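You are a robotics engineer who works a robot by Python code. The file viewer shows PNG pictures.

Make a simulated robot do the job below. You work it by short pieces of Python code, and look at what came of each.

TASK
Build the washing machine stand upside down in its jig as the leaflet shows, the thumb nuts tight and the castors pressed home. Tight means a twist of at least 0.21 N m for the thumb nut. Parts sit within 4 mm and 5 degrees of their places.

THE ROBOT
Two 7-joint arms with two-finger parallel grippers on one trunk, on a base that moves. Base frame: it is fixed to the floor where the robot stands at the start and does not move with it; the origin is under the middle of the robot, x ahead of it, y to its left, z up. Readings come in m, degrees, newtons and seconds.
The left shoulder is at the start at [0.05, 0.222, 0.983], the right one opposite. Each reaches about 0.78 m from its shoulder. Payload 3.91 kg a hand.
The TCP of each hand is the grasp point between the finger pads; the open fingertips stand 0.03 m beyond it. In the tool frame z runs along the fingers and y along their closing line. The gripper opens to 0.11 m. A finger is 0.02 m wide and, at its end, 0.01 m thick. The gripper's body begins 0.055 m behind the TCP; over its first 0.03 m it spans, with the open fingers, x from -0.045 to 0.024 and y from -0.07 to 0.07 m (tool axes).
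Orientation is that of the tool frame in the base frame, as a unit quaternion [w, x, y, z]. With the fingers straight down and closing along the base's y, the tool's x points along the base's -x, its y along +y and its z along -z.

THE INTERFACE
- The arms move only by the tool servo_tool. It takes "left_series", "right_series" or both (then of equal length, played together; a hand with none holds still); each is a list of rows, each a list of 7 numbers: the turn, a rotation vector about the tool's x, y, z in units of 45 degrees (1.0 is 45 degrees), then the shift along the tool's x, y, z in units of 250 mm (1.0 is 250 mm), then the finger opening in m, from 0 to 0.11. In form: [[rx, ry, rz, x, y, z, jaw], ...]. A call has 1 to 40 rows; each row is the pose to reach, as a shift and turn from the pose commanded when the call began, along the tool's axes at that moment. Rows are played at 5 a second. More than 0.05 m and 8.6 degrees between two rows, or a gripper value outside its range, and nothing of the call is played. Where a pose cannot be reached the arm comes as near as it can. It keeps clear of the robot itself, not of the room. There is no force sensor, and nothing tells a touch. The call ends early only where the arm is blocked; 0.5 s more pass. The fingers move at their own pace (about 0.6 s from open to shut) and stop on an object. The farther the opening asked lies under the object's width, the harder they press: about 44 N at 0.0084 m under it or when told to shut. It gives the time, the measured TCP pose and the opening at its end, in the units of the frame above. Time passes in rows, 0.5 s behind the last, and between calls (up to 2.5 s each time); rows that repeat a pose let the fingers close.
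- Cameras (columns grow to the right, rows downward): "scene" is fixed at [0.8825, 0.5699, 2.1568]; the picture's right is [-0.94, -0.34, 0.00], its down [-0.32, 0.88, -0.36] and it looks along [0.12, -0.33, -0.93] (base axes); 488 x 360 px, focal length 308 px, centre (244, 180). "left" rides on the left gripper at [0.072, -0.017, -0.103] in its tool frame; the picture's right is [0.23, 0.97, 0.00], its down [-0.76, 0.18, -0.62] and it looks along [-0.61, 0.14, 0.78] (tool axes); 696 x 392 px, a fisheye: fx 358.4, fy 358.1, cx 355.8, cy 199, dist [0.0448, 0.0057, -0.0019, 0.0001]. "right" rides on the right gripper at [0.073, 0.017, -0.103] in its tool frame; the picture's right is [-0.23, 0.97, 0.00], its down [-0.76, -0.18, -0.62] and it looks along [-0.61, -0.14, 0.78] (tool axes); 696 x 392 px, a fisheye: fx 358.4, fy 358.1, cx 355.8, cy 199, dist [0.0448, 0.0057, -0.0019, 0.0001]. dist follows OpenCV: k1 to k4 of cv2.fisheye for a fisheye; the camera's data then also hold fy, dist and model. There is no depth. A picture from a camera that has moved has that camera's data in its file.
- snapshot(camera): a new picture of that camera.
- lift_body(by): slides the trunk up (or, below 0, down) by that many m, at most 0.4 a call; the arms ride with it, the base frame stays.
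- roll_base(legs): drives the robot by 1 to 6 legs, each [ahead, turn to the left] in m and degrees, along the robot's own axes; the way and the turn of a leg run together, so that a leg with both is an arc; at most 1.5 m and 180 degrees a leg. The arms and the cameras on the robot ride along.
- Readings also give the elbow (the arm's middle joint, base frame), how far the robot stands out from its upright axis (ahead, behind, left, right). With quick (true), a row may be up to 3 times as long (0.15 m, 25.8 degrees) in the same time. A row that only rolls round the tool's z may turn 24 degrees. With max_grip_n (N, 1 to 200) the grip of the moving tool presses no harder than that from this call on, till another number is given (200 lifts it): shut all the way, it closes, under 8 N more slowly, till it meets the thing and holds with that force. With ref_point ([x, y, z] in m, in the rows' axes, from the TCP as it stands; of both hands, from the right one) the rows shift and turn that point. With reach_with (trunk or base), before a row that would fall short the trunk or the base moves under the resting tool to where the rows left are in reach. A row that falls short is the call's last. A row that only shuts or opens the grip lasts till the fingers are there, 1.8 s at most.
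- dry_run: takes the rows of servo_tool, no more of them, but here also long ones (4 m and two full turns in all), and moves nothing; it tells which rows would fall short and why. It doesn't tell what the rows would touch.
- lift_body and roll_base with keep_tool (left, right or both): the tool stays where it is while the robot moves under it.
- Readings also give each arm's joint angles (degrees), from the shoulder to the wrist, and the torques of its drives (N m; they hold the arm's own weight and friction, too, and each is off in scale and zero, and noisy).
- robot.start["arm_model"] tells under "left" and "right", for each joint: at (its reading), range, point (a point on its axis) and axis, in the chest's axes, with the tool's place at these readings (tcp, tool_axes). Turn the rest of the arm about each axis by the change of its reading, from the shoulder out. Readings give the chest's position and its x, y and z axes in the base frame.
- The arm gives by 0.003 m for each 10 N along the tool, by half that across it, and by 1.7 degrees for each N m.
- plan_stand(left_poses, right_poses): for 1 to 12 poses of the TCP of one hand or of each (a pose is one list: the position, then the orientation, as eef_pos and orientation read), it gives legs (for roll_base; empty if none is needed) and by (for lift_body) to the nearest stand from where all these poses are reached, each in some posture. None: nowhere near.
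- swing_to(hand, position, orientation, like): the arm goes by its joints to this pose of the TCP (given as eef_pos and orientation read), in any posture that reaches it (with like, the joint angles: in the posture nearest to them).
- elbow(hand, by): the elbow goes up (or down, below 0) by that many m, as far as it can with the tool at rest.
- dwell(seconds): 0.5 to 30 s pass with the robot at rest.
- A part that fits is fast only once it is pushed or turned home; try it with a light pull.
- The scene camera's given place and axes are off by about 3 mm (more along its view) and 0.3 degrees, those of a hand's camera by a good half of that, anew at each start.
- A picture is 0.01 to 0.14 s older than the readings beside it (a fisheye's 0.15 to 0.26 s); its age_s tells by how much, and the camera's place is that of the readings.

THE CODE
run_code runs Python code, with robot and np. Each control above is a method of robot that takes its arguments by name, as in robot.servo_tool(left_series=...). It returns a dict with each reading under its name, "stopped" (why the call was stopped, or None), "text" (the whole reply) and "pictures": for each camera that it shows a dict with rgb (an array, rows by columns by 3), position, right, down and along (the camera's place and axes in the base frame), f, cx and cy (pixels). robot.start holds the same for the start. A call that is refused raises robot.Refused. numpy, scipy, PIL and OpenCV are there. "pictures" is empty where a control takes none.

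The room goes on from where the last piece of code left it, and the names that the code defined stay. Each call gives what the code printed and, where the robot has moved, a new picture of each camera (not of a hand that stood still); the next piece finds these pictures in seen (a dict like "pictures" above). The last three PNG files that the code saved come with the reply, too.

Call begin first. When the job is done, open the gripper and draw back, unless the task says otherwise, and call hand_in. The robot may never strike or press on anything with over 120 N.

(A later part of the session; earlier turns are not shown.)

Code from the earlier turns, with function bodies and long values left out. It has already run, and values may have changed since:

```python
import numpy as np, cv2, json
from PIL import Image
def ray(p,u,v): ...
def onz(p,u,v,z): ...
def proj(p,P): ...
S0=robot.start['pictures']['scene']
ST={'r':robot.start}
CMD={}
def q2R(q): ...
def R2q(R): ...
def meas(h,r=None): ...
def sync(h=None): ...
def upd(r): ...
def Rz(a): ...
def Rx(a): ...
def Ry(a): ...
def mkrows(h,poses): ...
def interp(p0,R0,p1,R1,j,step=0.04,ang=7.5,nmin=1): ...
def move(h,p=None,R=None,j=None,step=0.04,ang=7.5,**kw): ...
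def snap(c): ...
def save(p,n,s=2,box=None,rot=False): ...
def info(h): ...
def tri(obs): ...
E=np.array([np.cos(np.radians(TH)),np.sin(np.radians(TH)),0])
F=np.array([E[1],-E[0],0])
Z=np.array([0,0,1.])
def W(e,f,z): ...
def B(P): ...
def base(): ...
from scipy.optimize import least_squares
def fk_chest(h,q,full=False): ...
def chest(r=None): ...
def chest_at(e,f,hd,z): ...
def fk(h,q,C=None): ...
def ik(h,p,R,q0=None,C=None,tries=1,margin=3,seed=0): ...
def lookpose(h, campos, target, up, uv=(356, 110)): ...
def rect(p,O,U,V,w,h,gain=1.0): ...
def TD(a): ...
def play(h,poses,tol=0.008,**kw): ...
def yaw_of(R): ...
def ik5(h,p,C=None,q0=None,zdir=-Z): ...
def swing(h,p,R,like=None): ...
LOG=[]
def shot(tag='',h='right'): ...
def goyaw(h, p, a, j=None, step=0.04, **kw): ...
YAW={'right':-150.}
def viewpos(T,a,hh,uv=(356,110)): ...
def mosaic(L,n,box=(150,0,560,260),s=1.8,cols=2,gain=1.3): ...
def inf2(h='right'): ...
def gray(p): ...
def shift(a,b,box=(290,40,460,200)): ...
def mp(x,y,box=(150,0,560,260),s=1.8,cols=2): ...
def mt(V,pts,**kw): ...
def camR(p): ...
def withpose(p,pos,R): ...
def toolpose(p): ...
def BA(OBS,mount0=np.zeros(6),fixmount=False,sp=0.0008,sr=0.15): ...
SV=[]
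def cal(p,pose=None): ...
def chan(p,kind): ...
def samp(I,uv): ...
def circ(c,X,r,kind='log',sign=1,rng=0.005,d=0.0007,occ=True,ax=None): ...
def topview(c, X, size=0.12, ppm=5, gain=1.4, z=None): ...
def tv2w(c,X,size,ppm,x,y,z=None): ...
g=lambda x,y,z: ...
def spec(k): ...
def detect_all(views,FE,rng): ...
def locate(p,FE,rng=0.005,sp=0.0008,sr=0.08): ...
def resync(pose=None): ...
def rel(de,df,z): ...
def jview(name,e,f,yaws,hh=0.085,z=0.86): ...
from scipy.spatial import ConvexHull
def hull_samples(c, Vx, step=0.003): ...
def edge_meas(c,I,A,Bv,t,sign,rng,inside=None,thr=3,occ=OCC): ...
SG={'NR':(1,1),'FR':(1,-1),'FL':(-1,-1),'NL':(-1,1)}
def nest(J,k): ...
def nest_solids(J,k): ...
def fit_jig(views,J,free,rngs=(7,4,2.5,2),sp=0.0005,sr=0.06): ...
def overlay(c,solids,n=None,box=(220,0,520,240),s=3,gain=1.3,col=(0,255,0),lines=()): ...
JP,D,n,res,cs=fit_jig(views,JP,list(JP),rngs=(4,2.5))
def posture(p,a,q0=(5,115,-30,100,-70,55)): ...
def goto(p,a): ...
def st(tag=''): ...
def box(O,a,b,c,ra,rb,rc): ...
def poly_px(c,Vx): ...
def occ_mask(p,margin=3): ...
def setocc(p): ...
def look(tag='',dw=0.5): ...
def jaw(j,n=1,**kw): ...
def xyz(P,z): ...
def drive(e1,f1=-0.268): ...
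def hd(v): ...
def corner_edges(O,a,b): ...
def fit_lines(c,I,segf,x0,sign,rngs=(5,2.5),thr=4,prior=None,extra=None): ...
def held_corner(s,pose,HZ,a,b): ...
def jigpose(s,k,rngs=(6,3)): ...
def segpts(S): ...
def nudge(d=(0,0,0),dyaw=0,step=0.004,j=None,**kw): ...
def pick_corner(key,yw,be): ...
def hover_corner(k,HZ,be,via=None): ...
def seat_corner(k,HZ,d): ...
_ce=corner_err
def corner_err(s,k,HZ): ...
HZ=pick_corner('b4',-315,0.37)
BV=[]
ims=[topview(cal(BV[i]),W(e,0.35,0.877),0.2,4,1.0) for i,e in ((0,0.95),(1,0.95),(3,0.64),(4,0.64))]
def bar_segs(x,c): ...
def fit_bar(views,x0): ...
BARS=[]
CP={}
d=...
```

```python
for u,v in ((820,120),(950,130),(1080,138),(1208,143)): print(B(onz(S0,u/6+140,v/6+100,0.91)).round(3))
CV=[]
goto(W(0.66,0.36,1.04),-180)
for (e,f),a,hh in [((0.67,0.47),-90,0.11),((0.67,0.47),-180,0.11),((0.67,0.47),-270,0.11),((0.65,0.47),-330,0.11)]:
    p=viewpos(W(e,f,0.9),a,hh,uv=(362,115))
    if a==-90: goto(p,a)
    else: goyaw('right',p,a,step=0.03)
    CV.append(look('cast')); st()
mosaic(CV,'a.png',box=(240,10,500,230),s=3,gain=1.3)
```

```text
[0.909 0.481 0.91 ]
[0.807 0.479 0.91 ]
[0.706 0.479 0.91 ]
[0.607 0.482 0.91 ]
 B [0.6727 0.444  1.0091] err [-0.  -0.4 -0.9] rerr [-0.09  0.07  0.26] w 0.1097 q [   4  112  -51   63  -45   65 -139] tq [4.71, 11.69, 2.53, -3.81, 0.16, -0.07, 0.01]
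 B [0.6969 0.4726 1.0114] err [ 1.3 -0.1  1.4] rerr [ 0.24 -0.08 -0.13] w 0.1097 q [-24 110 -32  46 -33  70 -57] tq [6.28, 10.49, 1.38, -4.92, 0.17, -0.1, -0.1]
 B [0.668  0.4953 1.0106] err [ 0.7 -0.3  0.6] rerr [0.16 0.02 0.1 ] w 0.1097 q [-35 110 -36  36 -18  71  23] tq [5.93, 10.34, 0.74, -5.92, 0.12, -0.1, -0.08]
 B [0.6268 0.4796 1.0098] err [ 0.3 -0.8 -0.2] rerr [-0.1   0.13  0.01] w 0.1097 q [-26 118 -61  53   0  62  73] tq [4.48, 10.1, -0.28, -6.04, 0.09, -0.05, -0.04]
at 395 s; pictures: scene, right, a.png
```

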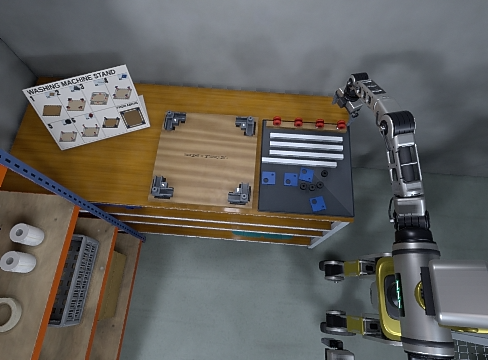

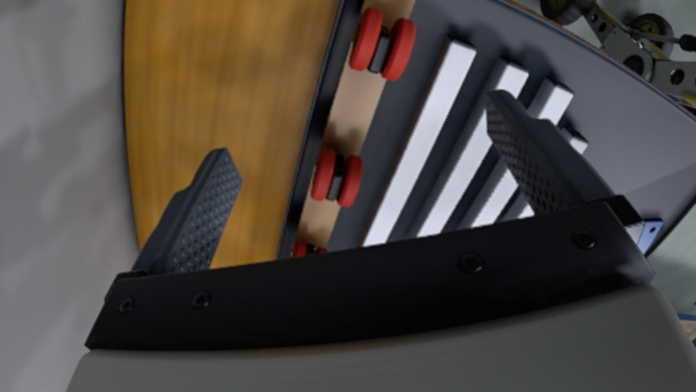

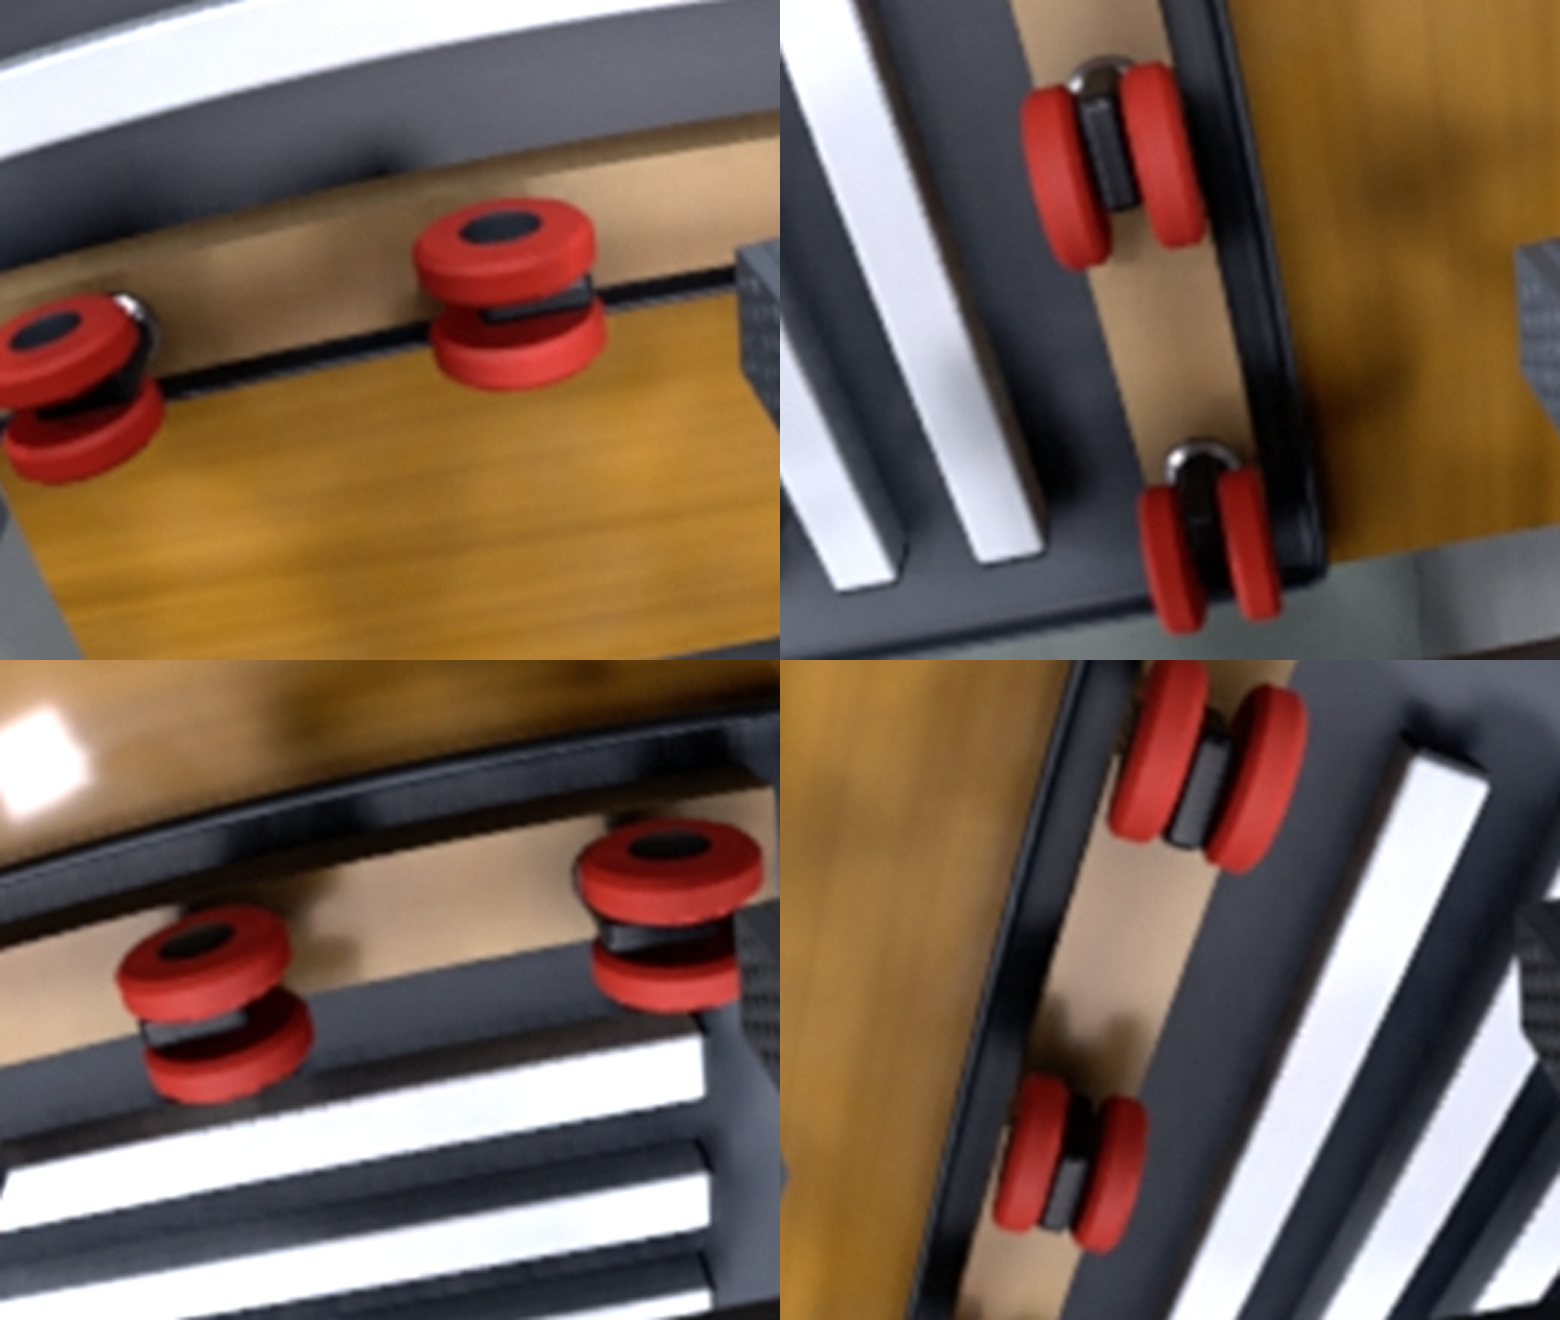

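```python
def redc(p):
    im=p['rgb'].astype(np.float32); return (im[...,0]-1.7*im[...,1])
CS=dict(r=17.5,wi=6.,wo=15.,c=1.5)
def wheels(C,u,v,cs=None,up=Z):
    cs=cs or CS; th=np.linspace(0,2*np.pi,20,endpoint=False); U=np.cos(th)[:,None]*u+np.sin(th)[:,None]*up; out=[]
    r,wi,wo,c=[cs[k]/1000 for k in ('r','wi','wo','c')]
    for sg in (-1,1):
        out.append(np.vstack([C+U*rr+v*sg*y for rr,y in ((r-c,wi),(r,wi+c),(r,wo-c),(r-c,wo))]))
    return out
def hull_all(c,Vx):
    d=Vx-c['position']; m=d.mean(0); m/=np.linalg.norm(m); a=np.cross(m,[0.3,0.5,0.1]); a/=np.linalg.norm(a); b=np.cross(m,a)
    q=np.stack([d@a,d@b],1)/(d@m)[:,None]; hv=ConvexHull(q).vertices
    return [(i,j,0.5) for i,j in zip(hv,np.roll(hv,-1))]
def fit_solids(views,solidsf,x0,prior,chf,sign,rngs,thr=6,sp=0.55,poses=None):
    x=np.array(x0,float); x0=x.copy(); D=np.zeros((len(views),3)); TPs=poses or [toolpose(p) for p in views]; Is=[chf(p) for p in views]; ocs=[occ_mask(p,1) for p in views]
    for rng in rngs:
        MM=[]; S=solidsf(x)
        for p,d,(t,R),I,oc in zip(views,D,TPs,Is,ocs):
            c=cal(p,(t+d/1000,R)); M=[]; polys=[cv2.convexHull(proj(c,Vx).astype(np.float32)) for Vx in S]
            for si,Vx in enumerate(S):
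                for i,j,t_ in hull_all(c,Vx):
                    uv=proj(c,0.5*(Vx[i]+Vx[j]))
                    if any(cv2.pointPolygonTest(pl,(float(uv[0]),float(uv[1])),True)>-2 for k,pl in enumerate(polys) if k!=si): continue
                    o=edge_meas(c,I,Vx[i],Vx[j],t_,sign,rng,Vx.mean(0),thr=thr,occ=oc)
                    if o: M.append((si,i,j,*o[0],*o[1]))
            MM.append(np.array(M).reshape(-1,7))
        nx=len(x)
        def f(y):
            r=[]; D2=y[nx:].reshape(-1,3); S=np.array(solidsf(y[:nx]))
            for p,d,M,(t,R) in zip(views,D2,MM,TPs):
                if len(M)==0: continue
                c=cal(p,(t+d/1000,R)); si,i,j=M[:,:3].astype(int).T; X=0.5*(S[si,i]+S[si,j])
                r.append(((proj(c,X)-M[:,3:5])*M[:,5:7]).sum(1)/0.5)
            return np.r_[np.concatenate(r),D2.ravel()/sp,(y[:nx]-x0)/prior]
        s_=least_squares(f,np.r_[x,D.ravel()],loss='soft_l1'); x=s_.x[:nx]; D=s_.x[nx:].reshape(-1,3)
    n=sum(map(len,MM))
    return x,[len(m) for m in MM],float(np.median(np.abs(s_.fun[:n]))*0.5),[cal(p,(t+d/1000,R)) for p,d,(t,R) in zip(views,D,TPs)]
CVc=[cal(p) for p in CV]
print(mt(CVc,[(510,292),(1115,165),(215,1003),(1070,1163)],box=(240,10,500,230),s=3))
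print(mt(CVc,[(65,388),(1210,550),(675,915),(1207,765)],box=(240,10,500,230),s=3))
c3=mt(CVc,[(510,292),(1115,165),(215,1003),(1070,1163)],box=(240,10,500,230),s=3)[0]*1000
c4=mt(CVc,[(65,388),(1210,550),(675,915),(1207,765)],box=(240,10,500,230),s=3)[0]*1000
def sf(x):
    cs=dict(r=x[8],wi=x[9],wo=x[10],c=x[11]); out=[]
    for k in (0,4): out+=wheels(W(*x[k:k+3])/1000,Rz(x[k+3])@E,Rz(x[k+3])@F,cs)
    return out
x,n,res,cs=fit_solids(CV,sf,[*c3,0,*c4,0,17.5,6,15,1.5],np.array([10]*8+[5,5,5,1.]),redc,-1,(6,3,2))
print(x.round(2),n,res)
Image.fromarray(np.hstack([overlay(cs[i],[],box=(240,10,500,230),s=3,lines=[0.5*(Vx[a]+Vx[b]) for Vx in sf(x) for a,b,_ in hull_all(cs[i],Vx)]) for i in (0,1)])).save('a.png')
```

```text
(array([0.7026, 0.4714, 0.9041]), [0.6, 0.6, 0.5, 0.2])
(array([0.6029, 0.4712, 0.9047]), [0.9, 1.1, 0.5, 0.2])
[7.0264e+02 4.7130e+02 9.0438e+02 3.0000e-01 6.0287e+02 4.7155e+02
 9.0424e+02 4.4000e-01 1.8910e+01 4.7000e+00 1.4750e+01 2.1500e+00] [75, 94, 65, 91] 0.2284806695878951
at 395 s; pictures: a.png
```

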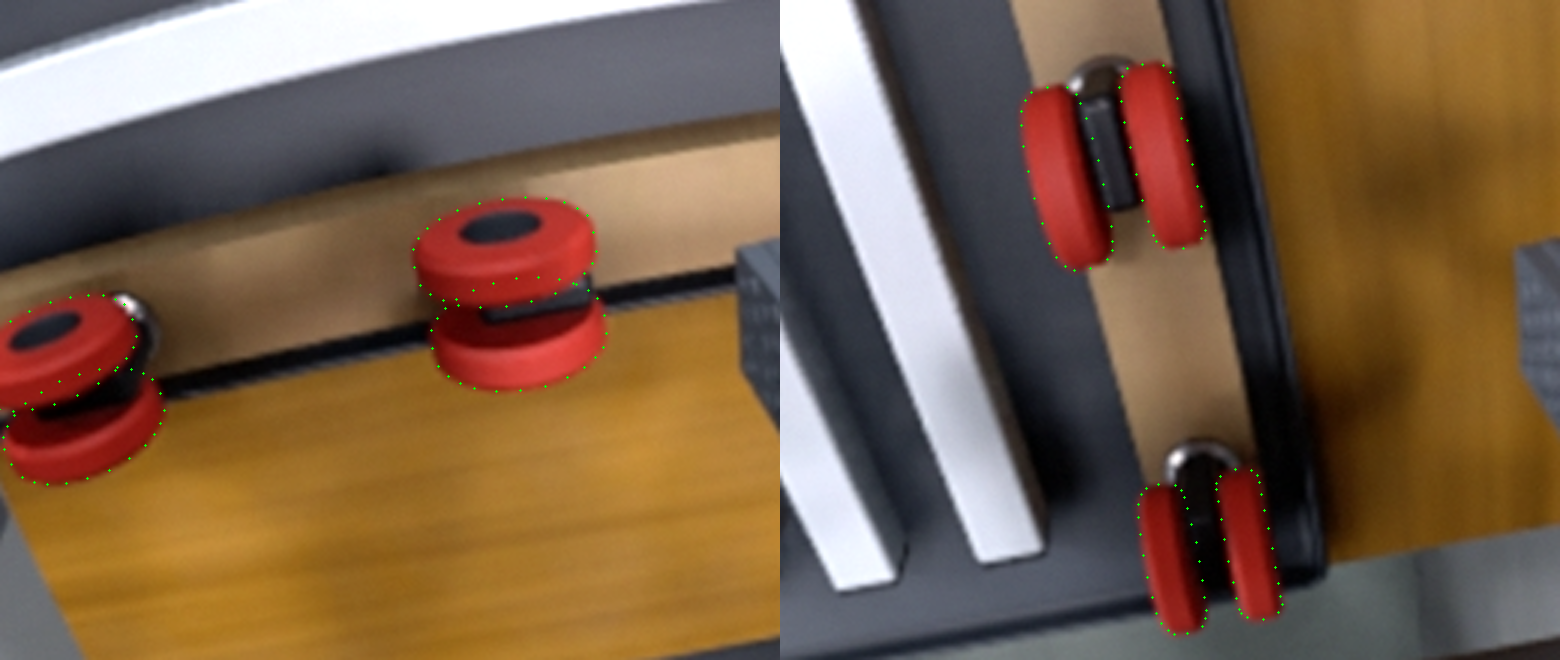

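```python
CS=dict(r=18.9,wi=4.7,wo=14.75,c=2.15)
def bar_lat(s,C,u,v,pose=None):
    # lateral offset and yaw of the bar's top face near the tool
    c=cal(s,pose)
    def segf(x):
        R=Rz(x[1]); uu=R@u; vv=R@v; C2=C+v*x[0]/1000
        return [(C2+uu*l0+vv*sg*0.01,C2+uu*l1+vv*sg*0.01,C2+uu*(l0+l1)/2) for sg in (-1,1) for l0,l1 in ((-.09,-.045),(-.045,0),(0,.045),(.045,.09))]
    x,n,res=fit_lines(c,chan(s,'g'),segf,[0,0],-1,rngs=(5,2),thr=6,prior=np.array([3,2.]))
    return x,n,res,segf(x)
def pick_bar(i,be=0.53):
    e,f,th,z=BARS[i][:4]; C=W(e,f,875)/1000; yw=-180+th
    drive(be); jaw(0.031)
    goto(xyz(C,1.0),yw); goyaw('right',xyz(C,0.915),yw,step=0.02); s=look('pickbar'); st()
    x,n,res,S=bar_lat(s,C,Rz(th)@E,Rz(th)@F); print('lat',x.round(2),n,res)
    t=toolpose(s)[0]; assert abs(x[0])<2.5
    nudge(xyz(C+F*x[0]/1000,0.8895)-t,step=0.007); s1=look(); st()
    jaw(0.0); s2=look(); st()
    assert 0.018<ST['r']['right_width']<0.022
    t=0.5*(toolpose(s1)[0]+toolpose(s2)[0]); R=toolpose(s2)[1]
    off=R.T@(C-t); print('bar centre in tool',(off*1000).round(1))
    nudge(Z*0.03,step=0.008); goyaw('right',xyz(CMD['right'][0],1.03),yw,step=0.025); s3=look(); st()
    t3,R3=toolpose(s3); x,n,res,S=bar_lat(s3,t3+R3@(off*[1,0,1]),R3[:,0],R3[:,1]); print('in hand',x.round(2),n,res)
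    Image.fromarray(np.hstack([overlay(cal(s1),[],box=(220,0,520,250),s=2.5,gain=1),overlay(cal(s3),[],box=(220,0,520,250),s=2.5,gain=1,lines=segpts(S))])).save('b.png')
    return off
goyaw('right',W(0.68,0.33,1.03),-180)
off=pick_bar(0)
```

```text
base [ 0.534 -0.27  16.4  ]
 B [0.7918 0.282  0.9141] err [-1.2 -0.5 -0.9] rerr [-0.11 -0.02 -0.05] w 0.031 q [  2 112 -48 101 -69  43  -8] tq [6.09, 9.49, 3.11, -1.3, 0.14, -0.06, -0.03]
lat [0.5 0.4] [ 9 26 33  9  9 26 34  3] 1.0410772920625264
 B [0.7948 0.2821 0.89  ] err [ 0.9 -0.7 -0.2] rerr [-0.11 -0.02 -0.05] w 0.031 q [ -1 108 -46  99 -72  42  -6] tq [5.85, 9.68, 2.76, -1.04, 0.17, -0.1, -0.07]
 B [0.7948 0.2821 0.89  ] err [ 0.9 -0.7 -0.2] rerr [-0.11 -0.02 -0.05] w 0.0194 q [ -1 108 -46  99 -72  42  -6] tq [5.31, 9.19, 3.05, -0.88, 0.18, -0.05, -0.04]
bar centre in tool [-1.6 -0.1 14.6]
 B [0.7948 0.2805 1.0308] err [ 0.8 -2.3  0.8] rerr [-0.11 -0.02 -0.05] w 0.0194 q [ 12 126 -47 104 -57  56 -14] tq [5.21, 8.93, 3.82, -3.63, 0.19, -0.02, -0.1]
in hand [-0.02  0.16] [ 0 16 21 18  0  0  2  4] 0.08616307244193333
at 412 s; pictures: scene, right, left, b.png
```

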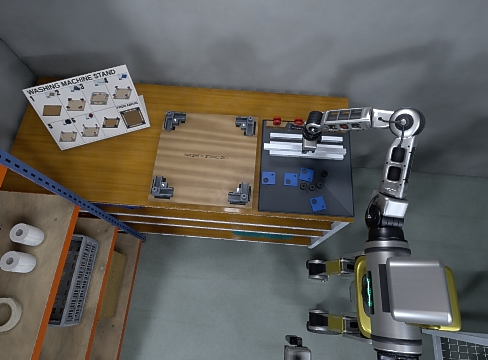

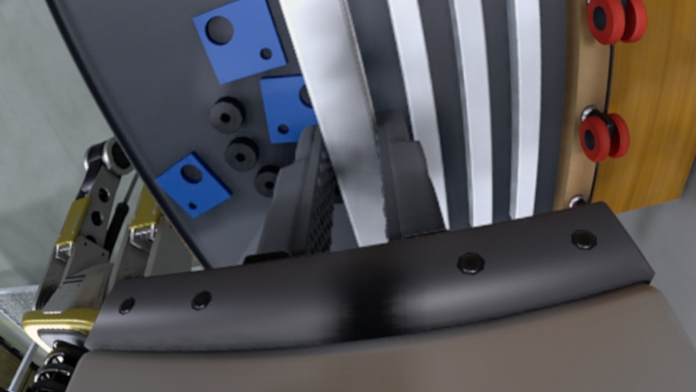

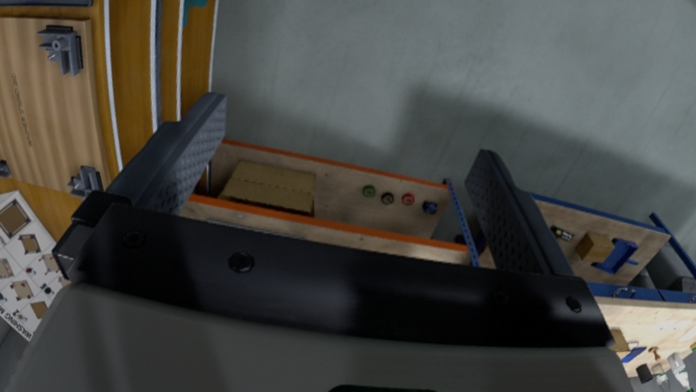

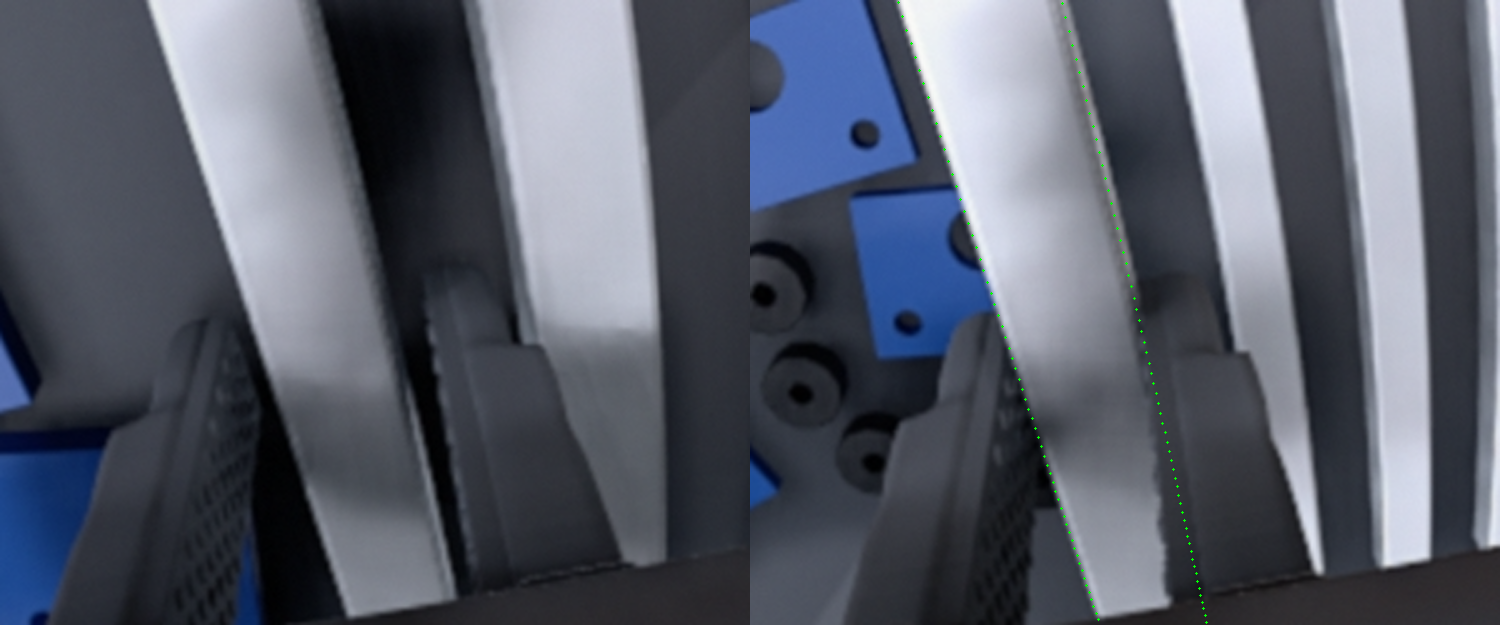

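```python
def bar_target(k1,k2):
    A=0.5*(CP[k1]+nest(JP,k1)[0]); Bv=0.5*(CP[k2]+nest(JP,k2)[0]); return 0.5*(A+Bv),hd(Bv-A)
def settle(T,yw,n=2,tol=0.0006):
    # bring the measured TCP onto T (xy and yaw), keeping the commanded height
    for i in range(n+1):
        s=look(); t,R=toolpose(s); d=(T-t)*[1,1,0]; dy=(yw-yaw_of(R)+180)%360-180
        print('  settle',(B(t-T)*1000).round(1),round(-dy,2))
        if (np.linalg.norm(d)<tol and abs(dy)<0.12) or i==n: break
        nudge(d*0.8,dy*0.8)
    return s
def hover_bar(k1,k2,yw0,off,dyaw,be,via=None):
    C,ang=bar_target(k1,k2); yw=yw0+((ang-yw0+90)%180-90)-dyaw
    T=xyz(C-TD(yw)@(off*[1,0,0]),JP['z']+0.026+off[2]); print('target',B(T).round(4),yw)
    drive(be)
    if via is not None: goto(via,yw); goyaw('right',xyz(T,1.0),yw,step=0.025)
    else: goto(xyz(T,1.01),yw)
    goyaw('right',T+Z*0.04,yw,step=0.015); goyaw('right',T+Z*0.026,yw,step=0.007); s=settle(T,yw); st()
    return T,yw
T,yw=hover_bar('NR','NL',-180,off,0.16,0.92)
save(snap('left'),'a.png',4,box=(0,0,300,260))
save(snap('scene'),'c.png',6,box=(140,100,280,220))
```

```text
target [1.2223 0.0883 0.9163] -180.68292420033052
base [ 0.916 -0.271 15.7  ]
  settle [-0.9 -1.1 26. ] 0.3
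  settle [ 0.1  0.6 26.7] -0.26
  settle [ 0.1  0.6 26.8] -0.25
 B [1.222  0.0893 0.9434] err [-0.9  0.6  1.1] rerr [ 0.08  0.24 -0.22] w 0.0194 q [-30 107   4 126 -94  60  43] tq [8.3, 5.65, 3.98, 0.61, 0.15, -0.07, -0.09]
at 422 s; pictures: scene, right, left, a.png, c.png
```

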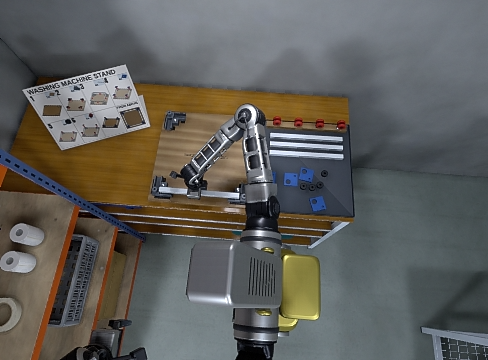

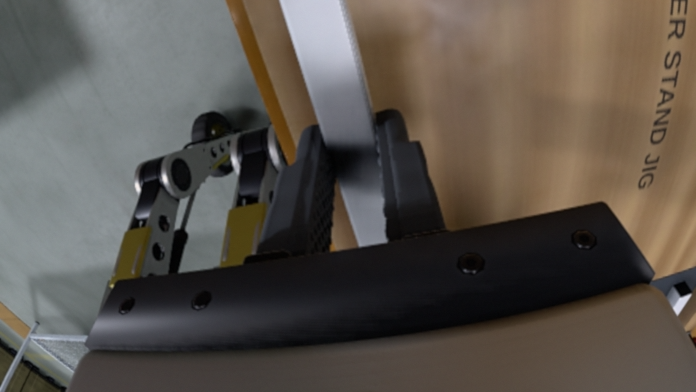

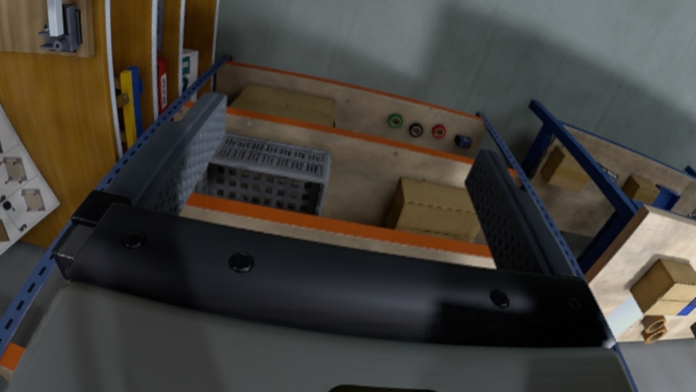

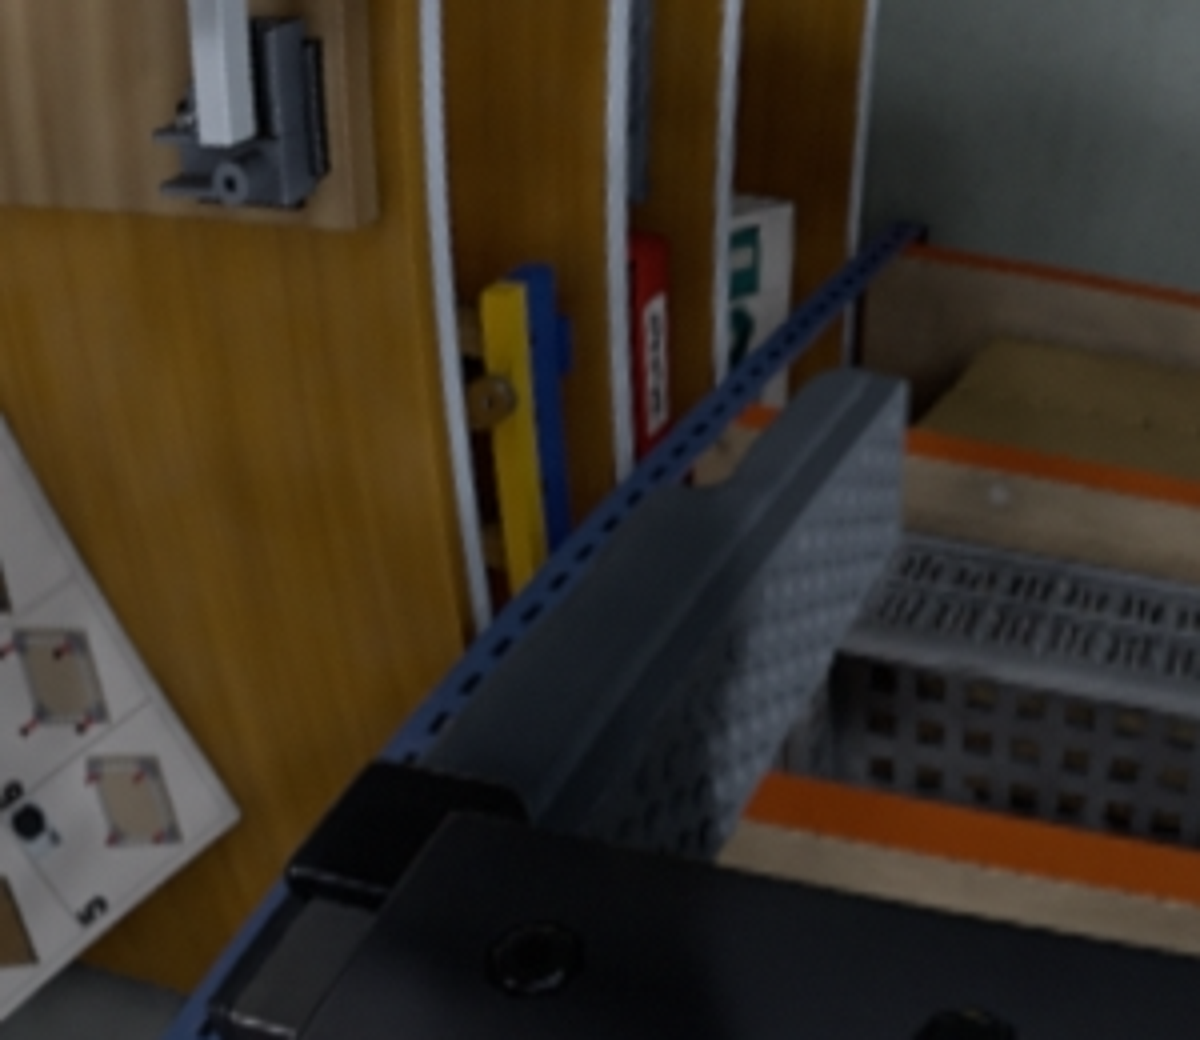

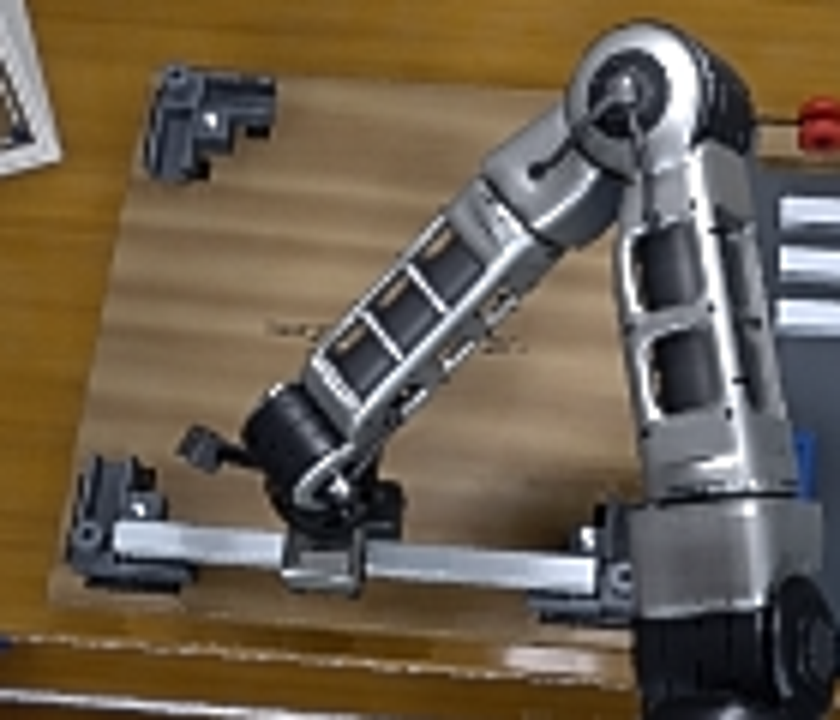

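```python
def lower(zt,step=0.003,over=0.004,verbose=True,lag=0.0028):
    # go down in steps until the measured height lags behind the command
    e0=meas('right')[0][2]-CMD['right'][0][2]; e0=float(np.clip(e0,-0.001,0.001))
    while CMD['right'][0][2]>zt-over:
        z0=meas('right')[0][2]; nudge(-Z*step,step=step+1e-4)
        z=meas('right')[0][2]
        if verbose: st()
        if z-CMD['right'][0][2]-e0>lag and z>z0-step*0.5: return z
    return meas('right')[0][2]
z=lower(T[2]); print('stop at',z,'expected',T[2])
```

```text
B [1.2226 0.0888 0.9387] err [-0.4  0.2 -0.6] rerr [ 0.08  0.24 -0.22] w 0.0194 q [-30 107   4 126 -94  59  43] tq [8.32, 5.92, 3.93, 0.65, 0.03, -0.09, -0.03]
 B [1.2227 0.0872 0.9366] err [-0.2 -1.4  0.3] rerr [ 0.08  0.24 -0.22] w 0.0194 q [-31 107   4 126 -94  59  43] tq [8.46, 5.78, 4.15, 0.57, 0.06, -0.21, -0.05]
 B [1.2234 0.0885 0.933 ] err [ 0.4 -0.1 -0.3] rerr [ 0.08  0.24 -0.22] w 0.0194 q [-33 107   5 126 -95  58  43] tq [8.61, 5.59, 3.93, 0.54, 0.03, -0.14, -0.03]
 B [1.2228 0.0884 0.9312] err [-0.1 -0.3  0.9] rerr [ 0.08  0.24 -0.1 ] w 0.0194 q [-34 108   5 125 -95  57  43] tq [7.85, 5.73, 4.21, 0.35, 0.17, -0.02, -0.05]
 B [1.2229 0.0882 0.9282] err [-0.1 -0.5  0.9] rerr [ 0.08  0.24 -0.1 ] w 0.0194 q [-35 108   6 125 -95  57  44] tq [8.0, 4.85, 3.76, 0.15, -0.04, -0.04, 0.09]
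 B [1.2225 0.0881 0.9251] err [-0.5 -0.6  0.8] rerr [ 0.08  0.24 -0.1 ] w 0.0194 q [-36 108   6 125 -96  56  44] tq [8.14, 5.61, 4.04, -0.1, 0.21, -0.01, 0.02]
 B [1.2229 0.0894 0.9222] err [-0.   0.7  0.9] rerr [ 0.31  0.28 -0.1 ] w 0.0194 q [-37 108   6 124 -96  55  44] tq [7.89, 5.93, 3.7, -0.37, -0.08, 0.37, 0.16]
 B [1.2223 0.0888 0.9171] err [-0.7  0.2 -1.2] rerr [ 0.21  0.15 -0.1 ] w 0.0194 q [-38 108   7 124 -96  55  44] tq [8.39, 5.13, 3.64, -0.02, -0.04, 0.21, 0.14]
 B [1.2247 0.0886 0.9158] err [ 1.8 -0.   0.5] rerr [ 0.19  0.26 -0.1 ] w 0.0194 q [-40 109   8 124 -96  54  44] tq [9.49, 4.57, 3.51, 0.66, -0.17, -0.16, 0.11]
 B [1.2248 0.0884 0.9157] err [ 1.8 -0.2  3.4] rerr [-0.24  0.08  0.01] w 0.0194 q [-40 110   8 124 -96  54  45] tq [6.23, 4.4, 2.05, 1.28, 0.05, -0.22, -0.06]
stop at 0.9157 expected 0.9163180546130335
at 427 s; pictures: scene, right
```

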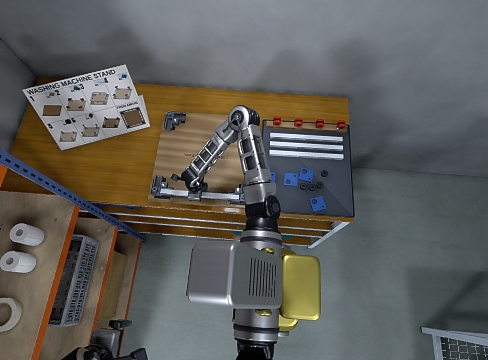

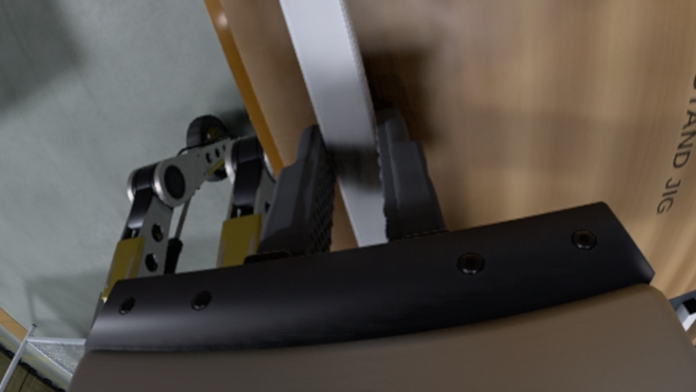

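```python
def finish_bar(T):
    nudge(Z*0.004); s=look(); t,R=toolpose(s); ax=(T-t)@R[:,0]; print('axial',ax*1000,'z',(t-T)[2]*1000)
    if abs(ax)>0.001:
        nudge(R[:,0]*[1,1,0]*ax*0.8); s=look(); t,R=toolpose(s); print('axial',(T-t)@R[:,0]*1000)
    nudge(-Z*0.0015); jaw(0.036); st()
    nudge(Z*0.03,step=0.01); goyaw('right',xyz(CMD['right'][0],1.0),YAW['right'],step=0.03)
def see_corner(k,yw=None,hh=0.075,tag='chk',jw=0.11):
    O,a,b=nest(JP,k)
    if yw is None: yw=hd(a+b); yw=yw-360 if yw>0 else yw
    p=viewpos(O+0.02*(a+b)+Z*0.026,yw,hh+0.02,uv=(362,115)); goyaw('right',p,yw,j=jw,step=0.03); s=look(tag+k)
    return s
def corner_top(s,k,z=0.026,size=0.12,ppm=6,gain=1.5):
    O,a,b=nest(JP,k); c=cal(s); C=O+0.025*(a+b)+Z*z
    im=topview(c,C,size,ppm,gain)
    def px(X): d=X-C; return (int(round((size/2-d@E)*1000*ppm)),int(round((size/2-d@F)*1000*ppm)))
    for u,v in ((a,b),(b,a)):
        for y in (-0.01,0.01): cv2.circle(im,px(O+u*0.0205+v*y+Z*z),2,(0,255,0),-1); cv2.circle(im,px(O+u*0.08+v*y+Z*z),2,(0,255,0),-1)
    for x in (-1,1):
        for y in (-1,1): cv2.circle(im,px(O+0.0167*(a*x+b*y)),2,(255,255,0),-1)
    return im
finish_bar(T)
s1=see_corner('NL',-135); 
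drive(0.74); s2=see_corner('NR',-135)
Image.fromarray(np.hstack([corner_top(s1,'NL'),corner_top(s2,'NR')])).save('a.png')
```

```text
axial -0.5995625861124533 z 0.11928856053478043
 B [1.2228 0.0889 0.9173] err [-0.2  0.2  2.5] rerr [-0.02  0.11  0.01] w 0.0362 q [-40 109   8 124 -96  54  45] tq [8.67, 4.45, 3.49, 0.83, 0.16, -0.05, -0.04]
base [ 0.742 -0.261 16.5  ]
at 439 s; pictures: scene, right, left, a.png
```

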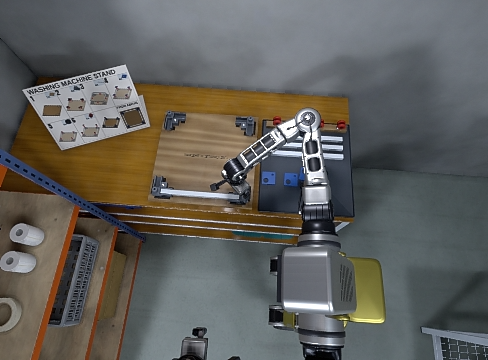

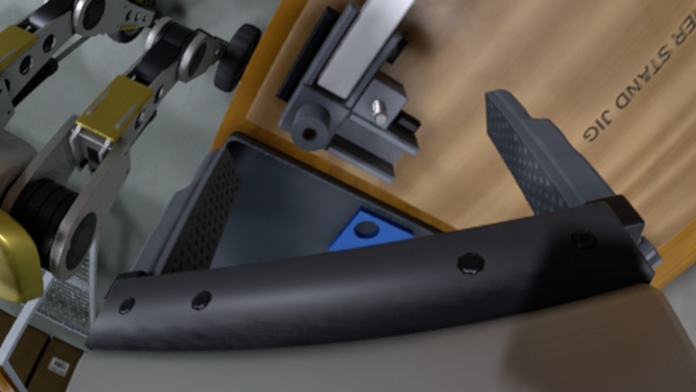

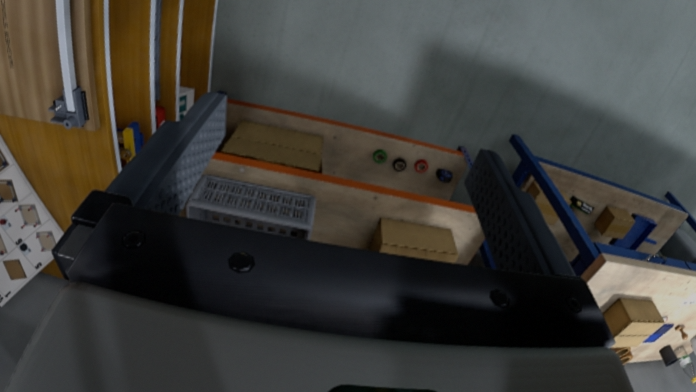

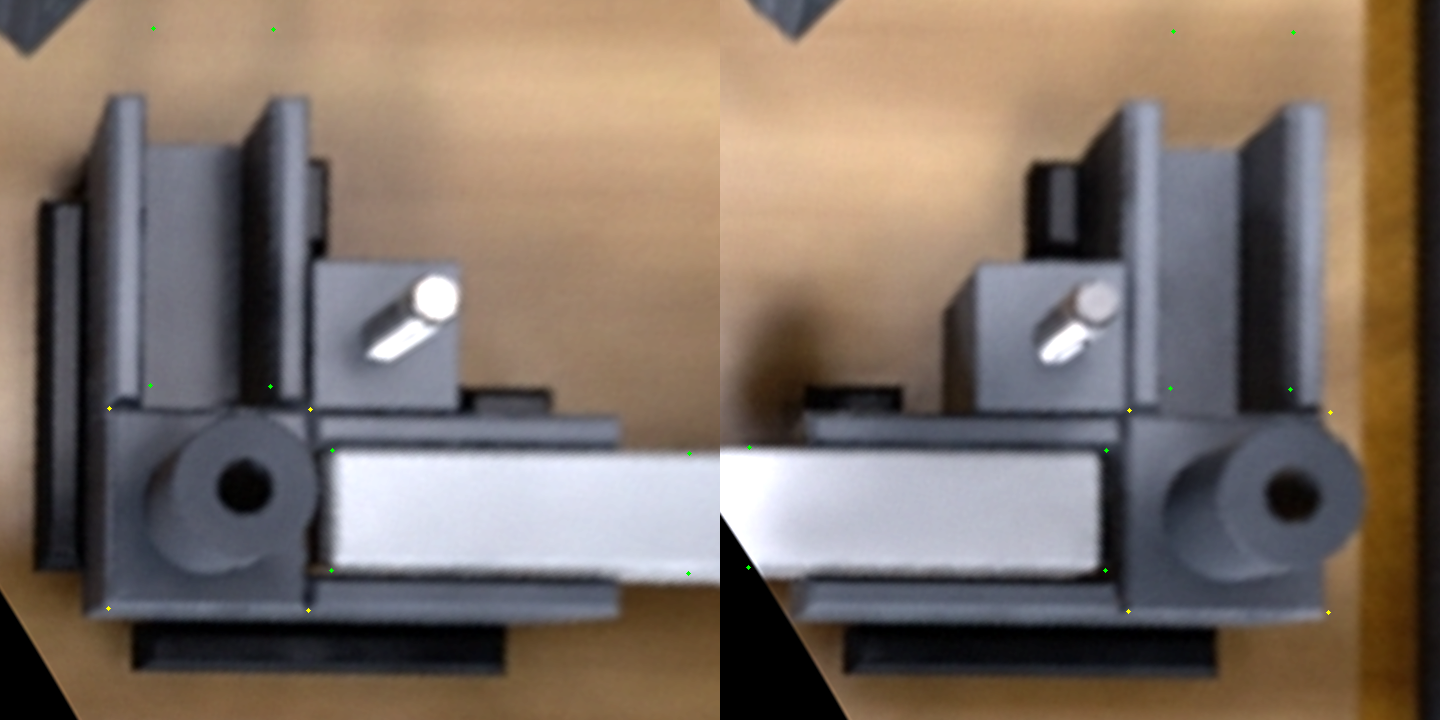

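```python
def inhand_yaw(off):
    s3=LOG[-1]; setocc(s3); t3,R3=toolpose(s3); x,n,res,S=bar_lat(s3,t3+R3@(off*[1,0,1]),R3[:,0],R3[:,1]); return x[1]
goyaw('right',rel(0.2,0.3,1.03),-180)
off=pick_bar(1); dy=inhand_yaw(off); assert abs(dy)<0.6
T,yw=hover_bar('FR','FL',-180,off,dy,1.02,via=W(1.22,0.40,1.04))
save(snap('scene'),'c.png',6,box=(140,100,280,220))
```

```text
base [ 0.527 -0.272 14.6  ]
 B [0.7595 0.3237 0.914 ] err [-1.   0.4 -1. ] rerr [ 0.15 -0.21  0.06] w 0.0309 q [  3 111 -51  94 -63  45 -20] tq [5.44, 10.16, 2.76, -2.02, 0.21, -0.09, -0.08]
lat [0.29 0.3 ] [10 26 33  9 10 26 27  4] 0.990315222948055
 B [0.7607 0.3227 0.8905] err [-1.  -0.4 -0. ] rerr [ 0.24 -0.08  0.06] w 0.0309 q [  1 107 -50  92 -66  44 -19] tq [5.33, 10.17, 2.87, -1.7, 0.14, -0.08, -0.05]
 B [0.7608 0.3227 0.8905] err [-0.9 -0.3 -0. ] rerr [ 0.24 -0.08  0.06] w 0.0193 q [  1 107 -50  92 -66  44 -19] tq [4.95, 9.59, 2.85, -1.85, 0.11, 0.0, -0.03]
bar centre in tool [-0.1  0.4 15.3]
 B [0.7624 0.3241 1.0294] err [ 0.7  1.  -0.6] rerr [ 0.36 -0.07  0.06] w 0.0193 q [ 12 125 -49  97 -54  57 -25] tq [4.73, 9.16, 3.75, -3.62, 0.13, -0.08, -0.09]
in hand [-0.01 -0.05] [ 0 16 22 16  0  0  2  3] 0.07518926408653698
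target [1.2177 0.4679 0.917 ] -180.40722052639225
base [ 1.015 -0.26  15.1  ]
  settle [ 0.3  0.3 25.3] 0.01
 B [1.2179 0.468  0.9429] err [ 0.2  0.2 -0.1] rerr [-0.11 -0.02  0.04] w 0.0193 q [  2 101 -48  55 -50  62 -51] tq [4.68, 12.84, 2.5, -4.05, 0.19, -0.07, -0.06]
at 466 s; pictures: scene, right, left, b.png, c.png
```

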